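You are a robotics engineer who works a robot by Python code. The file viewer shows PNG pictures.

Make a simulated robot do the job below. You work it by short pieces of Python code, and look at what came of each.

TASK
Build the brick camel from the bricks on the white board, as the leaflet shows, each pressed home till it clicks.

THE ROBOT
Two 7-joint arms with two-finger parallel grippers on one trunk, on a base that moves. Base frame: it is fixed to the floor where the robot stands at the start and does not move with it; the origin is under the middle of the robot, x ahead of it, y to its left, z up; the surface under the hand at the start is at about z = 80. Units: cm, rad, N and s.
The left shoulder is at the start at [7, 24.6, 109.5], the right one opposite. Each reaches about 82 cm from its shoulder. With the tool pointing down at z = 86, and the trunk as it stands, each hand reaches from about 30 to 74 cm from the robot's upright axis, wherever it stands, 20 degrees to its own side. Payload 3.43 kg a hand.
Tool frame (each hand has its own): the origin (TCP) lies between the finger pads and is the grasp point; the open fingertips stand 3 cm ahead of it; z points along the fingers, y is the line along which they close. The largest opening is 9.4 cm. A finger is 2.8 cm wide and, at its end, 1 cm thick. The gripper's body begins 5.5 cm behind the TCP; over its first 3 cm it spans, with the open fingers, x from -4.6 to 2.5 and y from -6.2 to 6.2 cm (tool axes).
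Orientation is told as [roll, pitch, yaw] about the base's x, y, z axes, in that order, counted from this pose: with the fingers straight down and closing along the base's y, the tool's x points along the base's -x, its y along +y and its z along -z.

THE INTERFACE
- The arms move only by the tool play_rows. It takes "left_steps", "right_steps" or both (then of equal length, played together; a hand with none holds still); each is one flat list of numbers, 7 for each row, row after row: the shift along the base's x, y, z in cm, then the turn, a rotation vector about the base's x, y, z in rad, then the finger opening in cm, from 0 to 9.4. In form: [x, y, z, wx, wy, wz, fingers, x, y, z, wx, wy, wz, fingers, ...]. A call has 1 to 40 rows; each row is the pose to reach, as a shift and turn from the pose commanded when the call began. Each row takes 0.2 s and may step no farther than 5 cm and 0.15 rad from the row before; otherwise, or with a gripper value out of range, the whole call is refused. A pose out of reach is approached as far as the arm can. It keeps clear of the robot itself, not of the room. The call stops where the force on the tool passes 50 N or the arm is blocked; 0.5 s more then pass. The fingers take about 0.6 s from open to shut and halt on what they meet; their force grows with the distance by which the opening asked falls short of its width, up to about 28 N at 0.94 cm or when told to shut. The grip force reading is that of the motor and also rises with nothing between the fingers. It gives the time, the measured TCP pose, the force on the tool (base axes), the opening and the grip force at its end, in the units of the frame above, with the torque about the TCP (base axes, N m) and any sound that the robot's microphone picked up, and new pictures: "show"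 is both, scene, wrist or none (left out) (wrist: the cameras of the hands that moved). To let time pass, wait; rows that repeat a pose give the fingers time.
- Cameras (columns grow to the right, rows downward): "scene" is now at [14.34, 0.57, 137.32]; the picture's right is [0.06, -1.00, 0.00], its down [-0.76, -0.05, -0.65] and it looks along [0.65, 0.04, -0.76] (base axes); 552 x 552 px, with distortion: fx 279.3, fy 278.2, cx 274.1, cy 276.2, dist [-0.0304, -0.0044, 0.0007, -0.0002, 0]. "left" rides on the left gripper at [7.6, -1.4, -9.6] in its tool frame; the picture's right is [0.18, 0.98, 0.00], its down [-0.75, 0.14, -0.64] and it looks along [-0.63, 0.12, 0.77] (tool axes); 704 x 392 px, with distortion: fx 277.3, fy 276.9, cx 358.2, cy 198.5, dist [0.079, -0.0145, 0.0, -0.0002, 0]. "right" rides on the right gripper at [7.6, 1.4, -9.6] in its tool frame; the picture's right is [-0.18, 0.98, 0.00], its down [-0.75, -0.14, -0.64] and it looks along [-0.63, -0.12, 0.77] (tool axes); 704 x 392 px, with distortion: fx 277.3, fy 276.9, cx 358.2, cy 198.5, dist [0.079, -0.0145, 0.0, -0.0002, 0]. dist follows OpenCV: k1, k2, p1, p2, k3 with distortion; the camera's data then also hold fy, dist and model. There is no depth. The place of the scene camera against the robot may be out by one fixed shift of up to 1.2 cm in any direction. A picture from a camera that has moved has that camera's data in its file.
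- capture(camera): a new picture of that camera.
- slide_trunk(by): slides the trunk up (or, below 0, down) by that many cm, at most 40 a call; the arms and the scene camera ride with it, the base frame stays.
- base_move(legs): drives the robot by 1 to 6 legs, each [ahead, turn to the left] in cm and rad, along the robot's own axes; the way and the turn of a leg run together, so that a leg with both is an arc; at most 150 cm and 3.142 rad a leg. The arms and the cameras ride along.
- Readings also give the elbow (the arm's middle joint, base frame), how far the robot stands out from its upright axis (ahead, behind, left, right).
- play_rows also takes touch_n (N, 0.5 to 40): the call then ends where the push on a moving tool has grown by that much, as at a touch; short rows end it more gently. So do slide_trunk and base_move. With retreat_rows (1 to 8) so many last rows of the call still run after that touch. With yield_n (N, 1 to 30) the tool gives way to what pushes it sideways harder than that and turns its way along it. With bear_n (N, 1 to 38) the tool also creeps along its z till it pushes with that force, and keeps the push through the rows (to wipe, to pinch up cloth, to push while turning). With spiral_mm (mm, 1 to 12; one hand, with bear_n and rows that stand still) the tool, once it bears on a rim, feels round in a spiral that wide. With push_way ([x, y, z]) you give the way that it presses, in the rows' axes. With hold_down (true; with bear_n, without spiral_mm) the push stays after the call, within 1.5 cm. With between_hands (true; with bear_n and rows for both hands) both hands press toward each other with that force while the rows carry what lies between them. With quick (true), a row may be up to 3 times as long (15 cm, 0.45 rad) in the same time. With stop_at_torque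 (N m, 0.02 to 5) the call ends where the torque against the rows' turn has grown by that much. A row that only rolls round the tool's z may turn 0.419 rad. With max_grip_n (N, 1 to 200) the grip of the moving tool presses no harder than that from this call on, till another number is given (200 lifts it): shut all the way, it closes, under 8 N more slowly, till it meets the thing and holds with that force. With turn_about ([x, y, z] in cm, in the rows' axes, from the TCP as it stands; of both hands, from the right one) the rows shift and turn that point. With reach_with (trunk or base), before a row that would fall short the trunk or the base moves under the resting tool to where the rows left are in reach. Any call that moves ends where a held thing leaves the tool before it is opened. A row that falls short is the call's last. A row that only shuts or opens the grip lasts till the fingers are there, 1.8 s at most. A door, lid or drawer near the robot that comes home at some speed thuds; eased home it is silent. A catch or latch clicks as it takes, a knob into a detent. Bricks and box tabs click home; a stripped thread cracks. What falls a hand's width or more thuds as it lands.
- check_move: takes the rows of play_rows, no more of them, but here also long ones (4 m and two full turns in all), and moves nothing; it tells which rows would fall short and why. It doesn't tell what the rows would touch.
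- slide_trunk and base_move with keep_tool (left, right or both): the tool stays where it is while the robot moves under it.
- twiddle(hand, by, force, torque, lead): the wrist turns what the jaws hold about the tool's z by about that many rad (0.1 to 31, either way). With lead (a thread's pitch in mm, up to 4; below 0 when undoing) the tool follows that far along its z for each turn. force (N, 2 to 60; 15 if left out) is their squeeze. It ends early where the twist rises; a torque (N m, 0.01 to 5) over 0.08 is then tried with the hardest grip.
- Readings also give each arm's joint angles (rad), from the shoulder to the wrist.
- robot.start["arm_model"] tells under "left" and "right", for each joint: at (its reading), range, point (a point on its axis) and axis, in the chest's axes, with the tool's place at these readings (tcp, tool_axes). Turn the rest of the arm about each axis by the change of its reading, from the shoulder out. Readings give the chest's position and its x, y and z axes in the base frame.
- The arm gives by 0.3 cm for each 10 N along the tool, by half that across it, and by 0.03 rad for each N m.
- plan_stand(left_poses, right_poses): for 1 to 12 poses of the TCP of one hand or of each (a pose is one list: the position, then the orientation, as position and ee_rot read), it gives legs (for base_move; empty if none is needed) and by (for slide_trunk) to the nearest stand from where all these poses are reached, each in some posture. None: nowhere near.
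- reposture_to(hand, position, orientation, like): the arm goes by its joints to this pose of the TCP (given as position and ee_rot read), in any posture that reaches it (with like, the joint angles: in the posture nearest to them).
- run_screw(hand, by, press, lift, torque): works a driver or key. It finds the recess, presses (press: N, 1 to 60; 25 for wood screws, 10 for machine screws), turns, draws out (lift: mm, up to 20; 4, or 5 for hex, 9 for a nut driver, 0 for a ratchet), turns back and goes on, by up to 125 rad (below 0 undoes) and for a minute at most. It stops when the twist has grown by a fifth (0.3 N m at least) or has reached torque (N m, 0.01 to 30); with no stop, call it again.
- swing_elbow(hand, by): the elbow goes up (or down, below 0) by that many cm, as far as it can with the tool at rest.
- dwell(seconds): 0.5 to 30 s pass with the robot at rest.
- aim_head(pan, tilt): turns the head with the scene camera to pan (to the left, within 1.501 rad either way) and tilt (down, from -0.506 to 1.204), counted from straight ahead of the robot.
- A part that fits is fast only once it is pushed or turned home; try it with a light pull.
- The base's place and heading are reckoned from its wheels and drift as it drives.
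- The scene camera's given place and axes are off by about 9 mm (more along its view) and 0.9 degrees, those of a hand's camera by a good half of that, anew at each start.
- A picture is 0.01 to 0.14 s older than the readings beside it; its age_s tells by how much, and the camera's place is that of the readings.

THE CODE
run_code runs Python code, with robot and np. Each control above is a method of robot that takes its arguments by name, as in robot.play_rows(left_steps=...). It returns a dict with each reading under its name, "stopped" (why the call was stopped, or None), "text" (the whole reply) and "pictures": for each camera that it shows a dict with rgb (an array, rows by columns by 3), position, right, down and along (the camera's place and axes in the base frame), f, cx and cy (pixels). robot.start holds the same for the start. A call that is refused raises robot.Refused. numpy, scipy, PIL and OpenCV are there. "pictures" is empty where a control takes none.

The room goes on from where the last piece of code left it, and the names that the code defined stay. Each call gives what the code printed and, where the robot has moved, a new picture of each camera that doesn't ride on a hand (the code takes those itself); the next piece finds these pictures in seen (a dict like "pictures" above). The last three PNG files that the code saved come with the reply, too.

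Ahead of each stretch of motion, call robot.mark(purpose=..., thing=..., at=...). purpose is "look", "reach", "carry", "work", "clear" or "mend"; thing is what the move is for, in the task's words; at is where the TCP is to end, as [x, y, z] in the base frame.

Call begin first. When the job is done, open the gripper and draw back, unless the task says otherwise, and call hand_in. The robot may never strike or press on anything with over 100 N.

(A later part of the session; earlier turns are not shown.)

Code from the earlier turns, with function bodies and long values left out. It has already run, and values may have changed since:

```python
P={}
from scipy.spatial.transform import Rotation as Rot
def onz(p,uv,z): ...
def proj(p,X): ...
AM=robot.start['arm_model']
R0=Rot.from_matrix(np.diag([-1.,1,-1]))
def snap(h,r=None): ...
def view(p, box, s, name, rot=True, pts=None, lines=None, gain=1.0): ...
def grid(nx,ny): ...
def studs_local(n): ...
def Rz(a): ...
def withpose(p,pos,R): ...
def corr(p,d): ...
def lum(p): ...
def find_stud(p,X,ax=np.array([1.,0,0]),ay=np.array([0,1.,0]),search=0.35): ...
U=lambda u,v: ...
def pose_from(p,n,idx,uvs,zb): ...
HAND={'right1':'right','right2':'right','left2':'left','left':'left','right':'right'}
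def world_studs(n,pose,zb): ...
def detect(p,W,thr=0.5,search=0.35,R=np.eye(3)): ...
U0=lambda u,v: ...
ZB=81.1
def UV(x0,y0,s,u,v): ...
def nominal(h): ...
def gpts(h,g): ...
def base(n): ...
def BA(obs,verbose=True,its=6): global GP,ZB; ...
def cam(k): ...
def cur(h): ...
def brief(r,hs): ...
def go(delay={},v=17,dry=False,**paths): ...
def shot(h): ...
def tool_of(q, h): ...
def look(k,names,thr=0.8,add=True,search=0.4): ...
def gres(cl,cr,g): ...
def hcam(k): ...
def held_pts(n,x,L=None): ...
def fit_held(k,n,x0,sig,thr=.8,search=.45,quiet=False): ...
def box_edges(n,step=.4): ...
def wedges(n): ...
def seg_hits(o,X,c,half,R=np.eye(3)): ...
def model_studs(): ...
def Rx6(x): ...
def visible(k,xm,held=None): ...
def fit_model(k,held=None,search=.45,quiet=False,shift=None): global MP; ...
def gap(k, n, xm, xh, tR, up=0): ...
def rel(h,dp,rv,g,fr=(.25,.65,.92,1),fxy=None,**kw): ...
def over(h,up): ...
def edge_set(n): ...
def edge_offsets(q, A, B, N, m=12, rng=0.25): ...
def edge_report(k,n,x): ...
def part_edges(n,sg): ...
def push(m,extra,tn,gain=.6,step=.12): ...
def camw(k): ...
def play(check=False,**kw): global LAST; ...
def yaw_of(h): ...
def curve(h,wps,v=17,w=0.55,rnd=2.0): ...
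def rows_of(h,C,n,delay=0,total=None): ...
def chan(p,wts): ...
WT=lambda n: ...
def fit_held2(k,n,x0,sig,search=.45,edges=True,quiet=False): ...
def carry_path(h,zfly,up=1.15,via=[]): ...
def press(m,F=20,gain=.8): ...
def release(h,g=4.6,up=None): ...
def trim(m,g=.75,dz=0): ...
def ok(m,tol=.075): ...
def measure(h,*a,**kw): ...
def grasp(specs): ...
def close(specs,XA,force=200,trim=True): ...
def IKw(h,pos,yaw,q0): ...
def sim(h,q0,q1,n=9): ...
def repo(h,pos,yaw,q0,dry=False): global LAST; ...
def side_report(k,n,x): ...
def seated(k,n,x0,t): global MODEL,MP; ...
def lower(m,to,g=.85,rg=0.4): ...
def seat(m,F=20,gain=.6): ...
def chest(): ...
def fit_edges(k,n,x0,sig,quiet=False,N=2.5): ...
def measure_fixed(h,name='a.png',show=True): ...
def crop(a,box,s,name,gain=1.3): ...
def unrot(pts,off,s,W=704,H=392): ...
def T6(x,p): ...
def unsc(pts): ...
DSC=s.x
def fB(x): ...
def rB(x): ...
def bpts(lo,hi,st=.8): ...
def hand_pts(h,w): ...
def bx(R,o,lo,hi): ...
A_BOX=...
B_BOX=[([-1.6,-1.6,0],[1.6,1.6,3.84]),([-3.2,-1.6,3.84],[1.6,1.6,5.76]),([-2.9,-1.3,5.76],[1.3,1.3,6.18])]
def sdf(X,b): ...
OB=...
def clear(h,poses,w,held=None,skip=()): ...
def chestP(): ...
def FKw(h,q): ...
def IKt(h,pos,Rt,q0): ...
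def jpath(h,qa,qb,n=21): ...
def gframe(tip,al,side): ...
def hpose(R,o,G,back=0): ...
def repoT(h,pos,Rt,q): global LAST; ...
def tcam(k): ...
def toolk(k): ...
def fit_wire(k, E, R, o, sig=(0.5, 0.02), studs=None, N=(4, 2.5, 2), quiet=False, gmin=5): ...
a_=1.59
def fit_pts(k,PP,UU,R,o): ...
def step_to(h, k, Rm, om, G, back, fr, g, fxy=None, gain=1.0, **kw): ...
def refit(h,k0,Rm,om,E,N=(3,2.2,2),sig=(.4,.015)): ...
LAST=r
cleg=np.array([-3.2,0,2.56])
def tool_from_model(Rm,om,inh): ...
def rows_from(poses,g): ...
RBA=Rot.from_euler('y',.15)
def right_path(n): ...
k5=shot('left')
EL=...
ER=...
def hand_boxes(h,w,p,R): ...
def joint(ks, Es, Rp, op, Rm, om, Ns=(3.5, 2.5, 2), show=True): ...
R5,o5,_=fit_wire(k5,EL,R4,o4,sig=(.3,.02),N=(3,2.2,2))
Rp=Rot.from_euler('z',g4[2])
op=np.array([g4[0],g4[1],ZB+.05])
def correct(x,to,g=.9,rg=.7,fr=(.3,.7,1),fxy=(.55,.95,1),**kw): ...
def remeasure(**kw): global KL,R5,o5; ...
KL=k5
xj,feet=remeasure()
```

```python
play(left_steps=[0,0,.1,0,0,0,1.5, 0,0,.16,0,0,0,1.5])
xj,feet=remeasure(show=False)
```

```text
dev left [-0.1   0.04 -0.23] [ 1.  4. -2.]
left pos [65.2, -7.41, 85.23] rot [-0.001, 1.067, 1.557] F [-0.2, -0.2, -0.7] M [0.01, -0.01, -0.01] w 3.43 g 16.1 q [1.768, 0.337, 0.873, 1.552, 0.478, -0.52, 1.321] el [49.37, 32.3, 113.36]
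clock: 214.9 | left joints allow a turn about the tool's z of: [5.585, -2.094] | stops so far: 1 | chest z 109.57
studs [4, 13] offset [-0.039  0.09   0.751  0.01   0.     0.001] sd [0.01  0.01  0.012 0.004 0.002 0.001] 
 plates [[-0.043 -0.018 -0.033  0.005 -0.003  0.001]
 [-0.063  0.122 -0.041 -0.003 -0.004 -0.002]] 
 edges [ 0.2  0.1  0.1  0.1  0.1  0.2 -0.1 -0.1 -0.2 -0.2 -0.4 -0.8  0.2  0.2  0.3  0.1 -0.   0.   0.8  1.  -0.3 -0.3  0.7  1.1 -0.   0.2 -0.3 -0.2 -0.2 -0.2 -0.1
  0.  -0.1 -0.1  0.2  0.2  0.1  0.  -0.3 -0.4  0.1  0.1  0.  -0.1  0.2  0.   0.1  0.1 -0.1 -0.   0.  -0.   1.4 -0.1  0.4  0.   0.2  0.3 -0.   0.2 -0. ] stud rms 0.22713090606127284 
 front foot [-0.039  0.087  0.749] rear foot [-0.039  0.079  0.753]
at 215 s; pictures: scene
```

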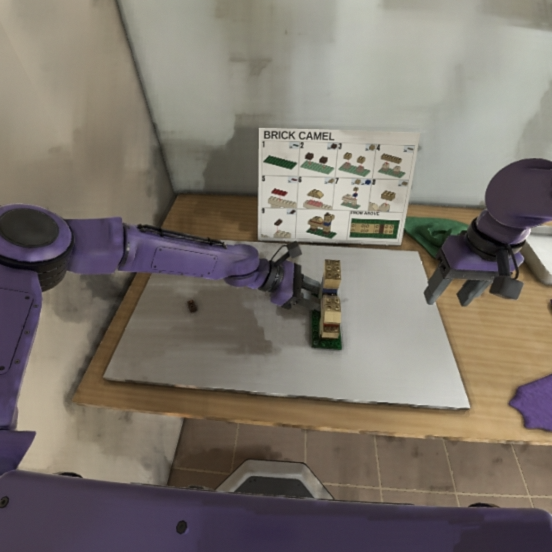

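```python
play(left_steps=[.02,-.05,0,0,0,0,1.5, .03,-.08,0.01,0,0,0,1.5])
xj,feet=remeasure(show=False)
if np.abs(feet[:,:2]).max()<.09 and np.linalg.norm(LAST['left_contact_force'])<1.6:
    robot.mark(purpose='mend',thing='fallen camel',at=[float(a) for a in cur('left')[0]])
    play(left_steps=[0,0,0,0,0,0,4.7])
    KL=shot('left'); kr=shot('right'); tp,Rt=toolk(KL)
    xj,feet=joint([KL,kr],[EL,ER],Rp,op,Rt*R5,Rt.apply(o5)+tp-[0,0,.35],Ns=(4.5,3,2.2))
```

```text
dev left [-0.1   0.   -0.05] [ 1. -0.  1.]
left pos [65.2, -7.52, 85.36] rot [-0.008, 1.067, 1.554] F [0.2, -0.1, -1.1] M [0.03, -0.06, 0.03] w 3.43 g 16.2 q [1.768, 0.333, 0.874, 1.548, 0.478, -0.517, 1.319] el [49.27, 32.17, 113.31]
clock: 215.9 | left joints allow a turn about the tool's z of: [5.585, -2.094] | stops so far: 1 | chest z 109.58
studs [3, 12] offset [ 0.016 -0.037  0.819  0.01  -0.001  0.003] sd [0.011 0.01  0.012 0.005 0.002 0.001] 
 plates [[-0.064 -0.049  0.045  0.005 -0.001 -0.001]
 [-0.069  0.119 -0.037 -0.003  0.001 -0.001]] 
 edges [ 0.2  0.2  0.1  0.3  0.2  0.2 -0.1 -0.1 -0.3 -0.1 -0.4 -0.7  0.2  0.1  0.2  0.1 -0.1  0.   0.8  1.1 -0.3 -0.3  0.6  0.9 -0.   0.2 -0.2 -0.2 -0.1 -0.2 -0.1
 -0.1  0.   0.1  0.2  0.1 -0.   0.1 -0.3 -0.3 -0.   0.1 -0.  -0.1  0.2  0.   0.2  0.2  0.1  0.1 -0.2  0.3  1.4 -0.1  0.1 -0.1  0.2  0.3  0.  -0.1  0.7 -1. ] stud rms 0.2321550481085482 
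 front foot [ 0.015 -0.034  0.823] rear foot [ 0.015 -0.057  0.814]
   dev left [-0.05 -0.02  0.  ] [ 2.  1. -2.]
left pos [65.23, -7.54, 85.4] rot [-0.005, 1.066, 1.554] F [0.2, -0.9, 1.1] M [0.03, 0.0, -0.01] w 4.77 g 0.0 q [1.768, 0.333, 0.874, 1.548, 0.478, -0.517, 1.321] el [49.31, 32.16, 113.49]
clock: 216.5 | left joints allow a turn about the tool's z of: [5.585, -2.094] | stops so far: 1 | chest z 109.58
studs [4, 6] offset [ 0.217 -0.216  0.655 -0.013 -0.026  0.003] sd [0.025 0.019 0.027 0.008 0.005 0.003] 
 plates [[-0.061 -0.017  0.136 -0.007 -0.011  0.004]
 [-0.019  0.213 -0.079  0.019 -0.002 -0.006]] 
 edges [ 0.6  0.5 -0.4 -0.7  0.4  0.6 -1.8  0.5  0.4  0.6  1.3 -0.8 -0.6 -1.2 -0.2 -0.2  0.1 -1.   0.2  0.1 -0.1 -0.2 -0.6  0.   0.4 -1.3  1.1 -1.4 -0.9 -0.4  0.2
  1.4  0.6  0.3  1. ] stud rms 0.30571458526613915 
 front foot [ 0.199 -0.199  0.739] rear foot [ 0.202 -0.22   0.529]
at 217 s; pictures: scene, a.png, b.png
```

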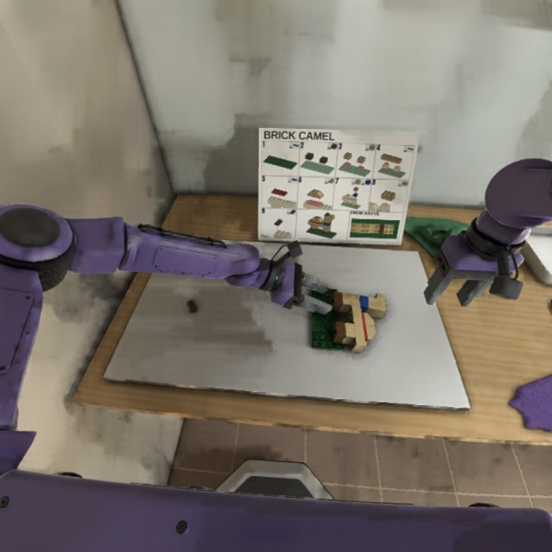

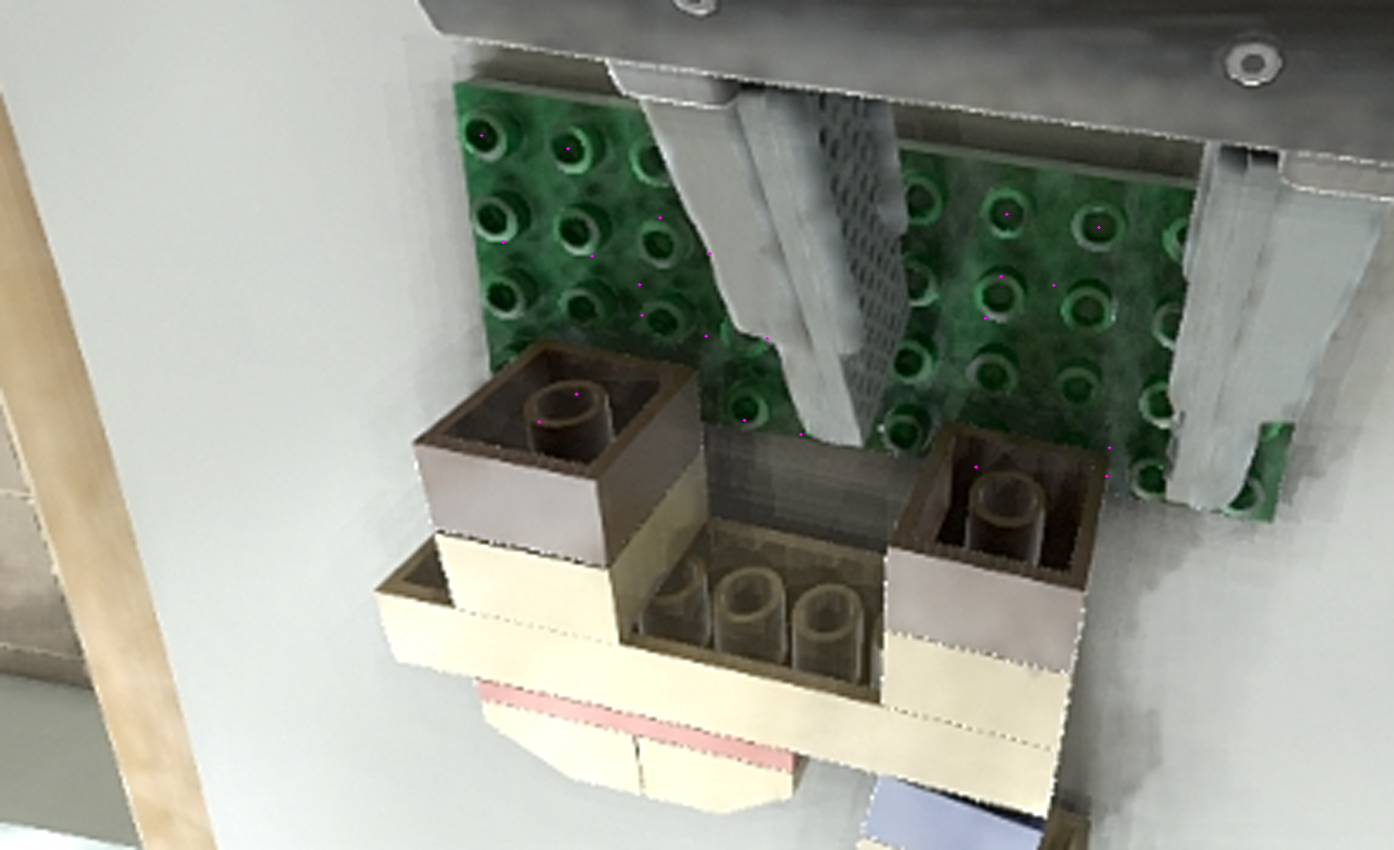

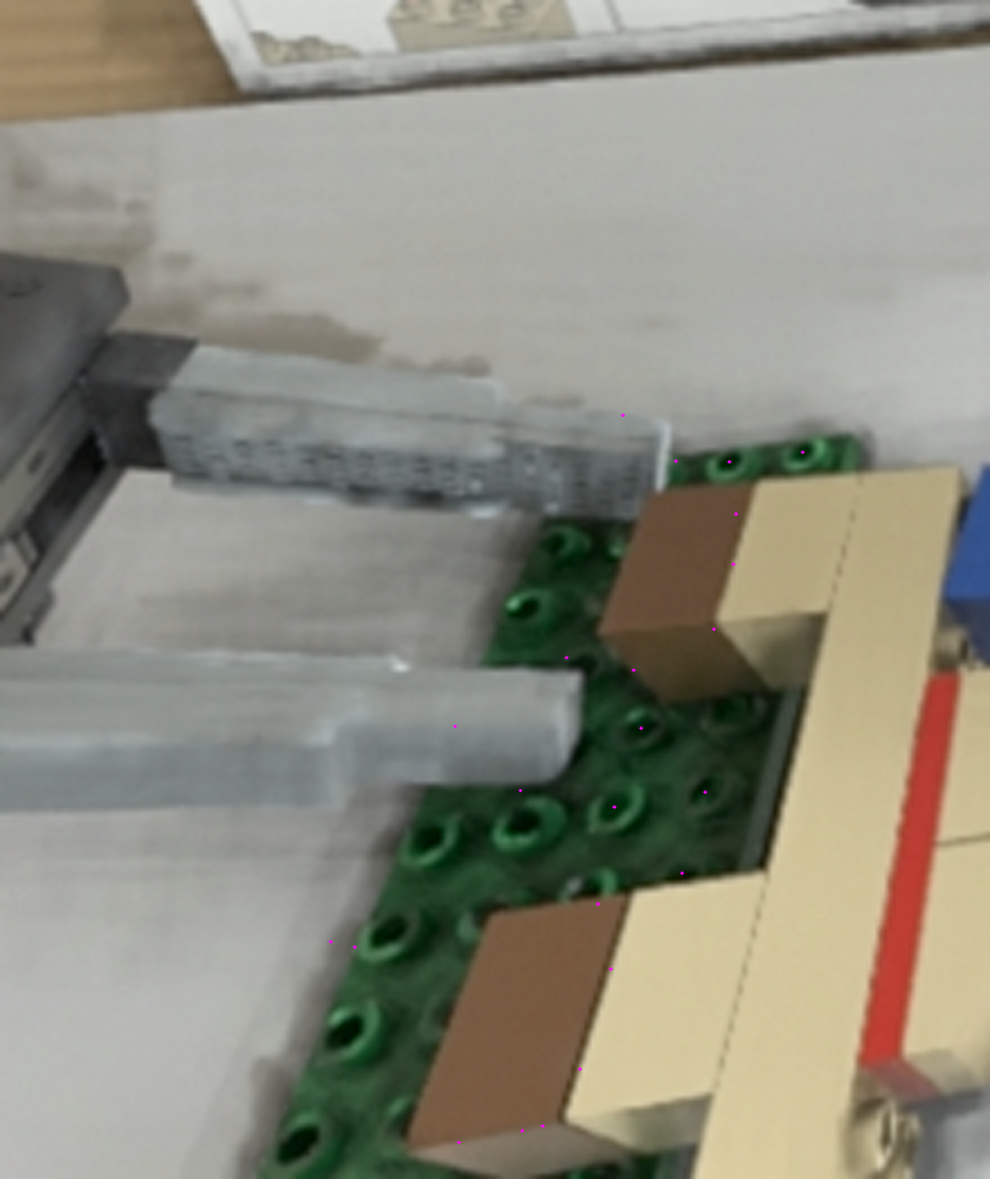

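```python
print(LAST['text'].split('\n')[-3:])
KL=shot('left'); kr=shot('right')
view(P[kr],(0,150,420,392),3.4,'b.png',gain=1.2); view(P[KL],(40,120,450,392),3.4,'a.png',gain=1.0)
sp_=robot.capture(camera='scene')['pictures']['scene']; qs_=corr(sp_,DSC)
print('board corners',onz(qs_,[[104,379],[470,408],[420,251],[169,238]],ZB))
av=np.mean([robot.capture(camera='scene')['pictures']['scene']['rgb'].astype(float) for i in range(5)],0); crop(av,(295,275,400,365),11,'c.png',1.3)
```

```text
['chest axes: [[1.0, 0.0039, -0.0001], [-0.0039, 1.0, 0.0001], [0.0001, -0.0001, 1.0]]', 'head pan, tilt: [0.063, 0.866]', 'stops so far: 1']
board corners [[ 44.033  35.002  81.461]
 [ 43.337 -36.821  81.461]
 [ 85.977 -38.323  81.461]
 [ 85.577  34.477  81.461]]
at 217 s; pictures: b.png, a.png, c.png
```

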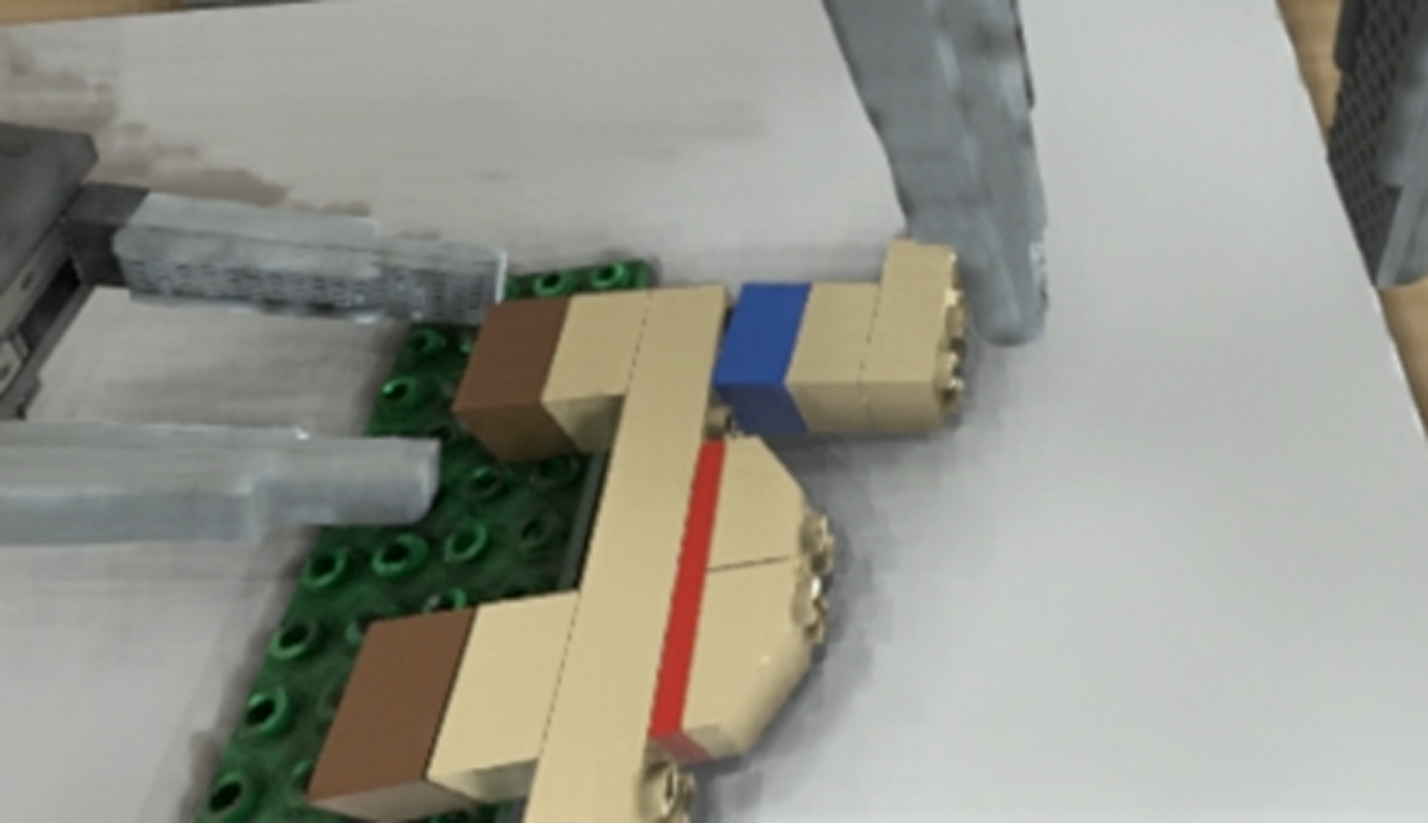

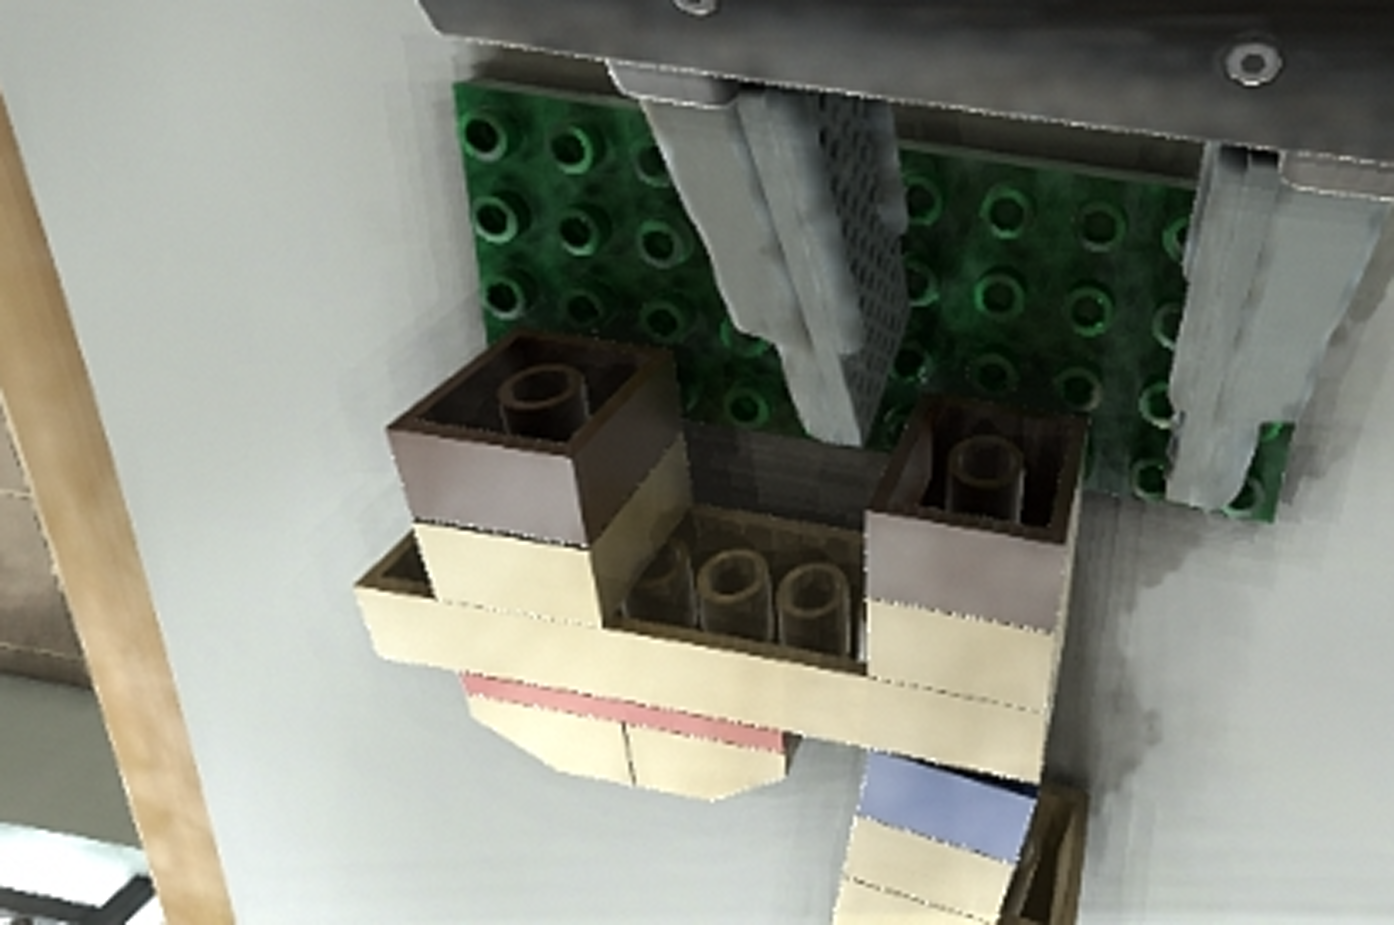

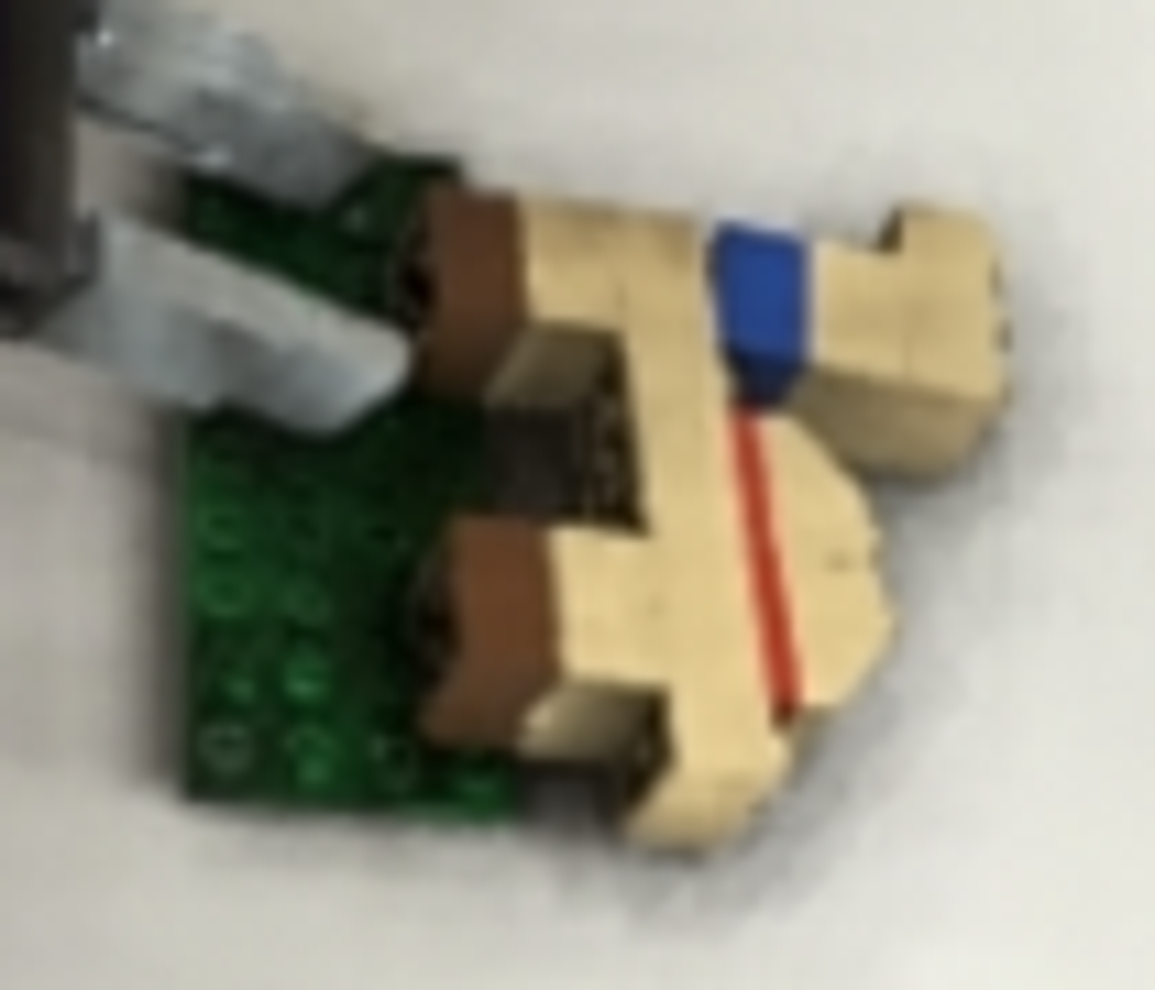

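```python
PLs=np.array([[6.39,-a_,.64],[3.21,-a_,.64],[6.39,a_,.64],[3.21,a_,.64],[6.39,-a_,2.56],[3.21,-a_,2.56],[-1.61,-a_,.64],[-4.79,-a_,.64],[-1.61,-a_,2.56],[-4.79,-a_,2.56],[7.99,-a_,4.48],[3.21,-a_,4.48],[-1.61,-a_,4.48],[-4.79,-a_,6.4],[6.39,-a_,6.4],[.01,-a_,6.4]])
ULs=unrot([[388,428],[572,457],[503,328],[675,353],[415,520],[589,548],[864,508],[1066,543],[866,599],[1056,633],[355,585],[603,626],[868,677],[1040,782],[460,672],[784,733]],[40,120],3.4)
PRs=np.array([[-4.79,-a_,.64],[-1.61,-a_,.64],[-4.79,-a_,2.56],[-1.61,-a_,2.56],[-4.79,-a_,6.4],[-1.61,-a_,4.48],[3.21,-a_,.64],[6.39,-a_,.64],[3.21,-a_,2.56],[6.39,-a_,2.56],[3.21,-a_,4.48],[.01,-a_,6.4],[6.39,-a_,6.4]])
URs=unrot([[492,303],[454,408],[571,297],[541,401],[726,286],[625,394],[368,623],[309,801],[477,606],[427,779],[578,591],[702,442],[650,738]],[0,150],3.4)
Rg=Rot.from_euler('xyz',[-1.7,0,np.pi]); og=np.array([62,-10.5,84.3])
for k_,PP_,UU_ in((KL,PLs,ULs),(kr,PRs,URs)):
    tp,Rt=toolk(k_); Rr,orr=fit_pts(k_,PP_,UU_,Rt.inv()*Rg,Rt.inv().apply(og-tp)); RC=Rt*Rr; oC=Rt.apply(orr)+tp; print(HAND[k_],RC.as_euler('xyz'),oC)
RCr,oCr=Rr,orr
def gr2(beta,ceil,floor):
    al=np.pi/2-beta; d=np.array([np.sin(al),-np.cos(al)]); xx=np.array([np.cos(al),np.sin(al)]); a0=np.array([-1.6,4.48])-(1.4+ceil)*xx
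    s=(a0[1]-1.4*xx[1]-.64-floor)/np.cos(al); t=a0+s*d; print('depth at upper edge',round(s,2),'tip',t); return gframe([-3.2,*t],al,1)
GA=gr2(np.radians(28),.22,.2)
OB['A']=[bx(RC,oC,*b_) for b_ in A_BOX]; OB['B']=[bx(RC*RBA,RC.apply([-3.2,0,6.65])+oC,*b_) for b_ in B_BOX]
C1=hpose(RC,oC,GA); C1p=hpose(RC,oC,GA,5.5); print(C1[0],C1p[0],(C1[1]*R0.inv()).as_euler('xyz'))
qr0=np.array(LAST['right_joint angles']); print(qr0,np.array(AM['right']['range']))
q1,e,el=IKt('right',*C1p,[2.5,.1,.3,1.8,.5,-.8,2.3]); print(q1,e,el); q2,e,el=IKt('right',*C1,q1); print(q2,e,el)
q1b,e,el=IKt('right',*C1p,[2.5,.1,.3,1.8,.8,-.8,-1.7]); print(q1b,e,el)
clear('right',[hpose(RC,oC,GA,b) for b in np.linspace(5.5,0,12)],4.8)
```

```text
pts rms 0.9 [ 0.6 -0.8 -0.3 -0.9 -4.5  0.4 -0.3  0.8  0.4  0.2 -0.4 -0.1  0.   0.   0.3 -0.1  0.1  0.8  0.1  0.2  0.2 -0.1 -0.8 -0.6  0.2  0.2 -0.1 -0.9  0.1  0.   0.1
  0.3]
left [-1.686  0.007  3.141] [ 61.52  -10.631  84.359]
pts rms 0.64 [ 0.6  0.2  0.9 -1.1 -0.4  0.2 -0.1 -0.4  0.   0.2 -0.7  0.  -1.7  0.4  0.6 -0.3 -1.   0.1  0.  -0.  -0.8  0.2  0.8 -0.6  1.   0.2]
right [-1.713 -0.001  3.137] [ 61.563 -10.378  84.309]
depth at upper edge 2.07 tip [-0.53   2.076]
[ 64.745 -14.413  87.12 ] [ 64.732 -17.658  91.56 ] [ 0.001 -0.631  1.565]
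[ 2.925  0.555  0.131  2.054 -0.346 -1.213  0.75 ] [[-1.152  2.967]
 [-0.401  2.566]
 [-2.566  2.566]
 [ 0.035  2.513]
 [-2.862  2.862]
 [-2.862  2.862]
 [-3.002  3.002]]
[2.132 0.944 0.798 1.801 2.179 1.034 1.664] 0.00015465443388344713 [ 38.449 -46.769 117.796]
[2.008 0.852 0.818 1.787 2.207 0.88  1.722] 1.0440258977081755e-05 [ 41.099 -44.932 116.522]
[ 2.493  0.295  0.076  1.801  0.738 -0.954 -1.776] 1.145663545588599e-05 [ 40.575 -32.762 129.946]
   clearance {('fingers', 'A'): (0.23, 11), ('fingers', 'B'): (2.09, 5), ('fingers', 'plate'): (1.32, 11), ('fingers', 'board'): (2.25, 11)} of 12
at 217 s; pictures: none, as the robot has not moved
```

```python
def scurve(n,ramp=4):
    a=min(ramp/n,.5); u=(np.arange(400)+.5)/400; sp=np.sin(np.minimum(1,np.minimum(u,1-u)/a)*np.pi/2)**1.3; S=np.r_[0,np.cumsum(sp)]/sp.sum()
    return np.interp(np.arange(n+1)/n,np.linspace(0,1,401),S)
def upright_path(Rm0,om0,inh,yawf,legf,hover,n,bump=3.0):
    e0=Rm0.as_euler('xyz'); e0[2]%=2*np.pi; c0=Rm0.apply(cleg)+om0; c1=np.array([legf[0],legf[1],ZB+1.92+hover]); out=[]
    for s in scurve(n):
        sh=np.clip((s-.08)/.92,0,1); sh=sh*sh*(1.5-.5*sh)/1 if False else sh**1.25
        Rm=Rot.from_euler('xyz',[e0[0]*(1-sh),e0[1]*(1-sh),e0[2]+(yawf-e0[2])*sh]); c=c0+(c1-c0)*sh+[0,0,bump*np.sin(np.pi*s**.75)]
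        out.append(tool_from_model(Rm,c-Rm.apply(cleg),inh))
    return out
inh0=(GA[1].inv(),-GA[1].inv().apply(GA[0])); allp_=np.concatenate([bpts(*b_,.6) for b_ in A_BOX]+[RBA.apply(bpts(*b_,.6))+[-3.2,0,6.65] for b_ in B_BOX])
for psi,legf in((0,(64,-27.5)),(.35,(64,-26)),(.6,(64,-24))):
    PP=upright_path(RC,oC,inh0,np.pi+psi,legf,0,24); q=np.array([2.35,.2,.15,1.75,.8,-.8,-1.85]); print('psi',psi)
    for i,(p,R) in enumerate(PP):
        q,e,el=IKt('right',p,R,q)
        if i%6==0: print('  ',i,p.round(1),q.round(2),round(e,3),el.round(1))
    clear('right',PP[3:],3.1,inh0[0].apply(allp_)+inh0[1],skip=('A','B'))
# left hand's way out
pl,Rl=cur('left'); Rl=Rl*R0; pl2=pl+[0,3.2,2.4]; ql=np.array(LAST['left_joint angles']); ql2,e,el=IKt('left',pl2,Rl,ql); print(ql2,el)
LW=(np.array([59,11,99.]),Rot.from_euler('z',0)*R0); qw,e,el=IKt('left',*LW,[2.55,0,.3,1.85,.1,-1.1,.9]); print(qw,e,el)
clear('left',jpath('left',ql2,qw),4.8); clear('left',[(pl+(pl2-pl)*s,Rl) for s in(0,.2,.5,1)],4.8)
clear('right',jpath('right',qr0,q1b),5.0)
```

```text
psi 0
   0 [ 64.7 -14.4  87.1] [ 2.37  0.24  0.13  1.79  0.79 -0.83 -1.87] 0.0 [ 43.3 -31.1 127.7]
   6 [ 64.7 -15.2  89.7] [ 2.48  0.11  0.08  1.81  0.75 -0.87 -1.74] 0.0 [ 41.4 -27.4 130.6]
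   12 [ 64.5 -17.7  90. ] [ 2.56 -0.32 -0.02  1.8   0.63 -0.91 -1.44] 0.0 [ 39.  -15.4 130.8]
   18 [ 64.2 -21.   87.4] [ 2.4  -0.35  0.14  1.7  -0.23 -1.09 -0.56] 0.0 [ 41.7 -14.2 127.6]
   24 [ 64.  -24.1  84.4] [ 2.11 -0.35  0.17  1.55 -0.52 -1.56 -0.04] 0.0 [ 46.1 -14.1 120.9]
   clearance {('fingers', 'board'): (0.2, 21), ('fingers', 'plate'): (2.46, 0), ('held', 'board'): (-0.0, 21), ('held', 'plate'): (1.0, 0), ('body', 'board'): (1.19, 21), ('body', 'plate'): (0.5, 21)} of 22
psi 0.35
   0 [ 64.7 -14.4  87.1] [ 2.37  0.24  0.13  1.79  0.79 -0.83 -1.87] 0.0 [ 43.3 -31.1 127.7]
   6 [ 64.7 -15.1  89.7] [ 2.47  0.11  0.09  1.8   0.75 -0.89 -1.74] 0.0 [ 41.6 -27.4 130.4]
   12 [ 64.4 -17.1  90. ] [ 2.56 -0.31  0.    1.8   0.59 -0.9  -1.54] 0.0 [ 39.  -15.7 131. ]
   18 [ 63.6 -19.9  87.4] [ 2.48 -0.35  0.21  1.83 -0.44 -0.93 -0.66] 0.0 [ 40.2 -14.  129.1]
   24 [ 62.8 -22.8  84.4] [ 2.22 -0.35  0.28  1.83 -0.92 -1.38  0.01] 0.0 [ 44.5 -13.8 123.7]
   clearance {('fingers', 'board'): (0.2, 21), ('fingers', 'plate'): (2.46, 0), ('held', 'board'): (-0.0, 21), ('held', 'plate'): (1.0, 0), ('body', 'plate'): (0.13, 21), ('body', 'board'): (1.19, 21)} of 22
psi 0.6
   0 [ 64.7 -14.4  87.1] [ 2.37  0.24  0.13  1.79  0.79 -0.83 -1.87] 0.0 [ 43.3 -31.1 127.7]
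   6 [ 64.7 -14.9  89.7] [ 2.47  0.1   0.09  1.79  0.74 -0.9  -1.75] 0.0 [ 41.7 -27.3 130.3]
   12 [ 64.3 -16.4  90. ] [ 2.56 -0.31  0.03  1.8   0.56 -0.89 -1.6 ] 0.0 [ 38.9 -15.8 131.1]
   18 [ 63.2 -18.7  87.4] [ 2.53 -0.35  0.26  1.91 -0.59 -0.82 -0.7 ] 0.0 [ 39.2 -13.9 130. ]
   24 [ 62.1 -21.2  84.4] [ 2.28 -0.35  0.34  1.99 -1.2  -1.31  0.09] 0.0 [ 43.5 -13.7 125. ]
   clearance {('fingers', 'board'): (0.2, 21), ('fingers', 'plate'): (2.46, 0), ('held', 'board'): (-0.0, 21), ('held', 'plate'): (1.0, 0), ('body', 'plate'): (0.13, 21), ('body', 'board'): (1.19, 21)} of 22
[ 1.854  0.416  0.837  1.613  0.475 -0.577  1.363] [ 48.032  34.397 115.337]
[ 2.777  0.049  0.43   1.911  0.054 -1.088  0.826] 1.1737298403917786e-05 [ 34.063  24.857 135.708]
   elbow y 24.9 34.4
   clearance {('fingers', 'board'): (3.56, 0), ('fingers', 'A'): (3.86, 0), ('fingers', 'plate'): (2.5, 0)} of 21
   clearance {('fingers', 'board'): (1.16, 0), ('fingers', 'A'): (0.4, 0), ('fingers', 'plate'): (0.1, 0), ('body', 'board'): (2.35, 0)} of 4
   elbow y -39.5 -32.8
   clearance {('fingers', 'A'): (3.13, 20), ('fingers', 'B'): (3.3, 20)} of 21
at 217 s; pictures: none, as the robot has not moved
```

```python
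pl2=pl+[0,1.8,2.6]; ql2,e,el=IKt('left',pl2,Rl,ql); print(el)
LW=(np.array([59,9,100.]),Rot.from_euler('z',0)*R0); qw,e,el=IKt('left',*LW,[2.55,0,.3,1.85,.1,-1.1,.9]); print(qw,e,el)
c_=clear('left',jpath('left',ql2,qw),4.8); assert min(v[0] for v in c_.values())>2
PP=upright_path(RC,oC,inh0,0,(54.5,-17.2),0,36); q=np.array([2.35,.2,.15,1.75,.8,-.8,-1.85])
for i,(p,R) in enumerate(PP):
    q,e,el=IKt('right',p,R,q)
    if i%4==0: print('  ',i,p.round(1),q.round(2),round(e,3),el.round(1))
clear('right',PP[4:],3.1,inh0[0].apply(allp_)+inh0[1],skip=('A','B'))
for z in(90.5,99): print(IKt('left',[59.2,-17.2,z],Rot.from_euler('z',-np.pi)*R0,[2.2,-.25,.95,1.2,-.28,-1.3,-1.6]))
robot.mark(purpose='mend',thing='fallen camel',at=[float(a) for a in LW[0]])
d=pl2-pl; play(left_steps=[float(a) for f in(.15,.5,.85,1) for a in [*(d*f),0,0,0,4.8]])
repoT('left',*LW,qw)
KL=shot('left'); view(P[KL],(352,100,704,392),4,'a.png',gain=1.1)
```

```text
[ 48.369  33.419 115.339]
[ 2.779  0.019  0.47   1.872  0.089 -1.128  0.865] 8.858109678337497e-06 [ 33.986  23.885 135.737]
   elbow y 23.9 33.4
   clearance {('fingers', 'board'): (3.76, 0), ('fingers', 'A'): (2.73, 0), ('fingers', 'plate'): (2.7, 0)} of 21
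   0 [ 64.7 -14.4  87.1] [ 2.37  0.24  0.13  1.79  0.79 -0.83 -1.87] 0.0 [ 43.3 -31.1 127.7]
   4 [ 64.7 -14.4  88.4] [ 2.4   0.24  0.13  1.8   0.79 -0.85 -1.85] 0.0 [ 42.6 -31.  128.5]
   8 [ 63.7 -14.3  89.6] [ 2.54  0.11  0.1   1.94  0.84 -0.68 -1.71] 0.0 [ 40.1 -27.4 131.7]
   12 [ 62.6 -14.1  90.2] [ 2.66 -0.18  0.07  2.02  0.92 -0.62 -1.32] 0.0 [ 37.2 -19.2 133.5]
   16 [ 61.9 -14.1  90.2] [ 2.68 -0.35  0.08  1.96  0.72 -0.75 -0.57] 0.0 [ 36.1 -14.4 132.5]
   20 [ 61.3 -14.6  89.7] [ 2.57 -0.35  0.06  1.8   0.63 -1.04  0.1 ] 0.0 [ 38.6 -14.4 130.8]
   24 [ 60.5 -16.   88.7] [ 2.42 -0.27 -0.04  1.67  0.79 -1.34  0.53] 0.0 [ 42.1 -16.9 128.5]
   28 [ 59.  -17.9  87.2] [ 2.32 -0.07 -0.09  1.67  0.98 -1.46  0.8 ] 0.0 [ 44.6 -22.8 127.1]
   32 [ 56.4 -19.8  85.5] [ 2.3   0.2  -0.15  1.85  1.2  -1.38  0.8 ] 0.0 [ 44.5 -30.8 126.2]
   36 [ 54.5 -20.6  84.4] [ 2.29  0.4  -0.19  2.    1.36 -1.29  0.65] 0.0 [ 43.2 -36.3 124.9]
   clearance {('fingers', 'board'): (0.2, 32), ('fingers', 'plate'): (2.52, 0), ('held', 'board'): (-0.0, 32), ('held', 'plate'): (-0.48, 27), ('body', 'board'): (1.19, 32)} of 33
(array([ 1.974, -0.351,  1.072,  1.09 , -0.478, -1.472, -1.494]), np.float64(9.185931752277011e-05), array([ 46.008,  12.308, 118.619]))
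(array([ 2.158, -0.351,  1.093,  1.043, -0.247, -1.618, -1.507]), np.float64(7.930814587754916e-05), array([ 43.903,  12.273, 123.027]))
   dev left [0.06 0.08 0.06] [0. 1. 3.]
left pos [65.32, -5.65, 88.06] rot [-0.006, 1.067, 1.557] F [-0.3, -0.1, 0.2] M [-0.01, -0.01, 0.01] w 4.77 g 0.1 q [1.852, 0.387, 0.85, 1.613, 0.482, -0.546, 1.36] el [48.49, 33.47, 115.36]
clock: 218.0 | left joints allow a turn about the tool's z of: [5.585, -1.92] | stops so far: 1 | chest z 109.58
left pos [59.13, 8.91, 99.91] rot [0.004, 0.004, 0.003] F [0.2, -0.5, -0.7] M [0.01, 0.02, -0.01] w 4.77 g 0.0 q [2.789, 0.01, 0.466, 1.88, 0.105, -1.126, 0.859] el [33.91, 23.56, 135.63]
clock: 220.2 | stops so far: 1 | chest z 109.54
[50.5, 27.2, 30.9, 46.9]
at 220 s; pictures: scene, a.png
```

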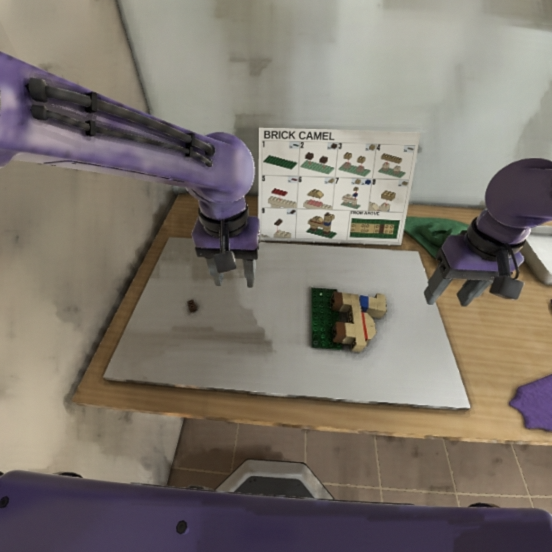

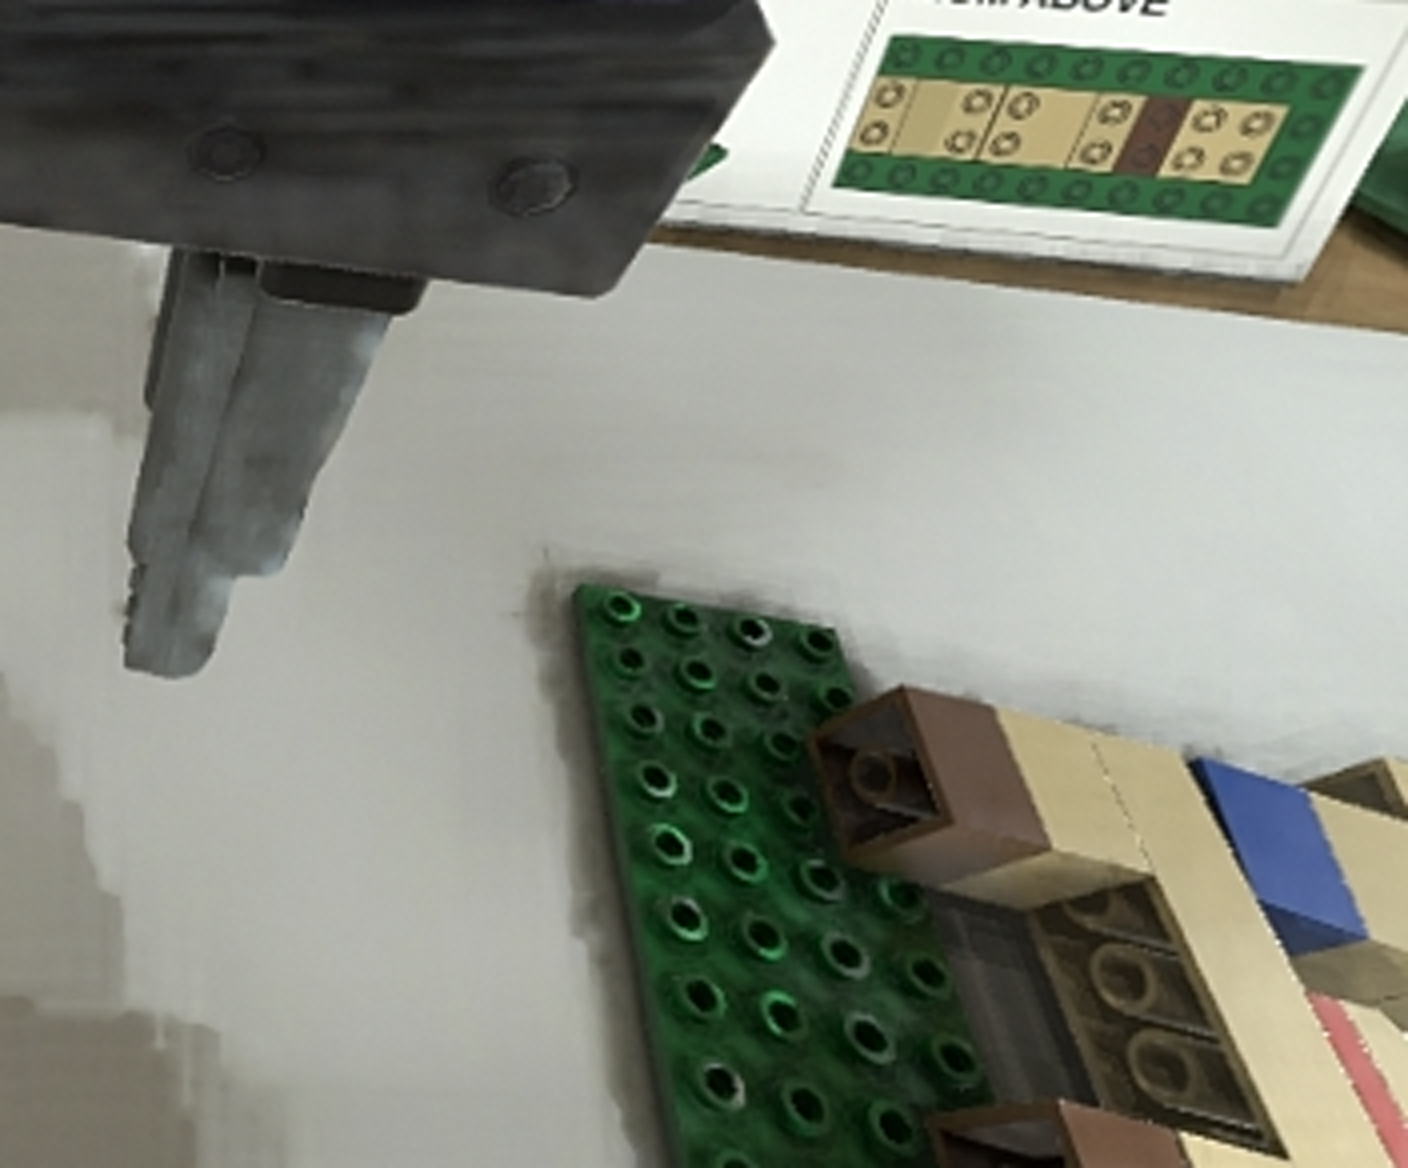

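```python
qr0=np.array(LAST['right_joint angles']); c_=clear('right',jpath('right',qr0,q1b),5.0); assert min(v[0] for v in c_.values())>2.5
robot.mark(purpose='mend',thing='fallen camel',at=[float(a) for a in C1[0]])
repoT('right',*C1p,q1b)
k1=shot('right'); tp,Rt=toolk(k1); Rc1=Rt.inv()*RC; oc1=Rt.inv().apply(oC-tp)
PC=np.array([[6.39,-a_,.64],[3.21,-a_,.64],[6.39,-a_,2.56],[3.21,-a_,2.56],[-1.61,-a_,.64],[-4.79,-a_,.64],[-1.61,-a_,2.56],[-4.79,-a_,2.56],[7.99,-a_,4.48],[7.99,-a_,6.4],[-4.79,-a_,6.4],[.01,-a_,6.4],[.01,-a_,7.04],[6.39,-a_,6.4],[3.2,-a_,8.96],[4.8,-a_,8.96],[1.6,-a_,8.96]])
view(P[k1],(130,215,420,392),5,'a.png',pts=proj(tcam(k1),Rc1.apply(PC)+oc1),gain=1.3)
view(P[k1],(0,0,704,392),2,'b.png',gain=1.2)
```

```text
elbow y -39.5 -32.8
   clearance {('fingers', 'B'): (3.26, 20), ('fingers', 'A'): (3.09, 20)} of 21
right pos [64.76, -17.77, 91.55] rot [0.004, -0.629, 1.565] F [1.0, 0.2, -0.5] M [-0.01, -0.01, -0.03] w 5.0 g 0.1 q [2.498, 0.342, 0.105, 1.812, 0.656, -0.932, -1.733] el [40.29, -34.22, 129.69]
clock: 223.1 | stops so far: 1 | chest z 109.57
[55.5, 27.2, 30.9, 40.5]
at 223 s; pictures: scene, a.png, b.png
```

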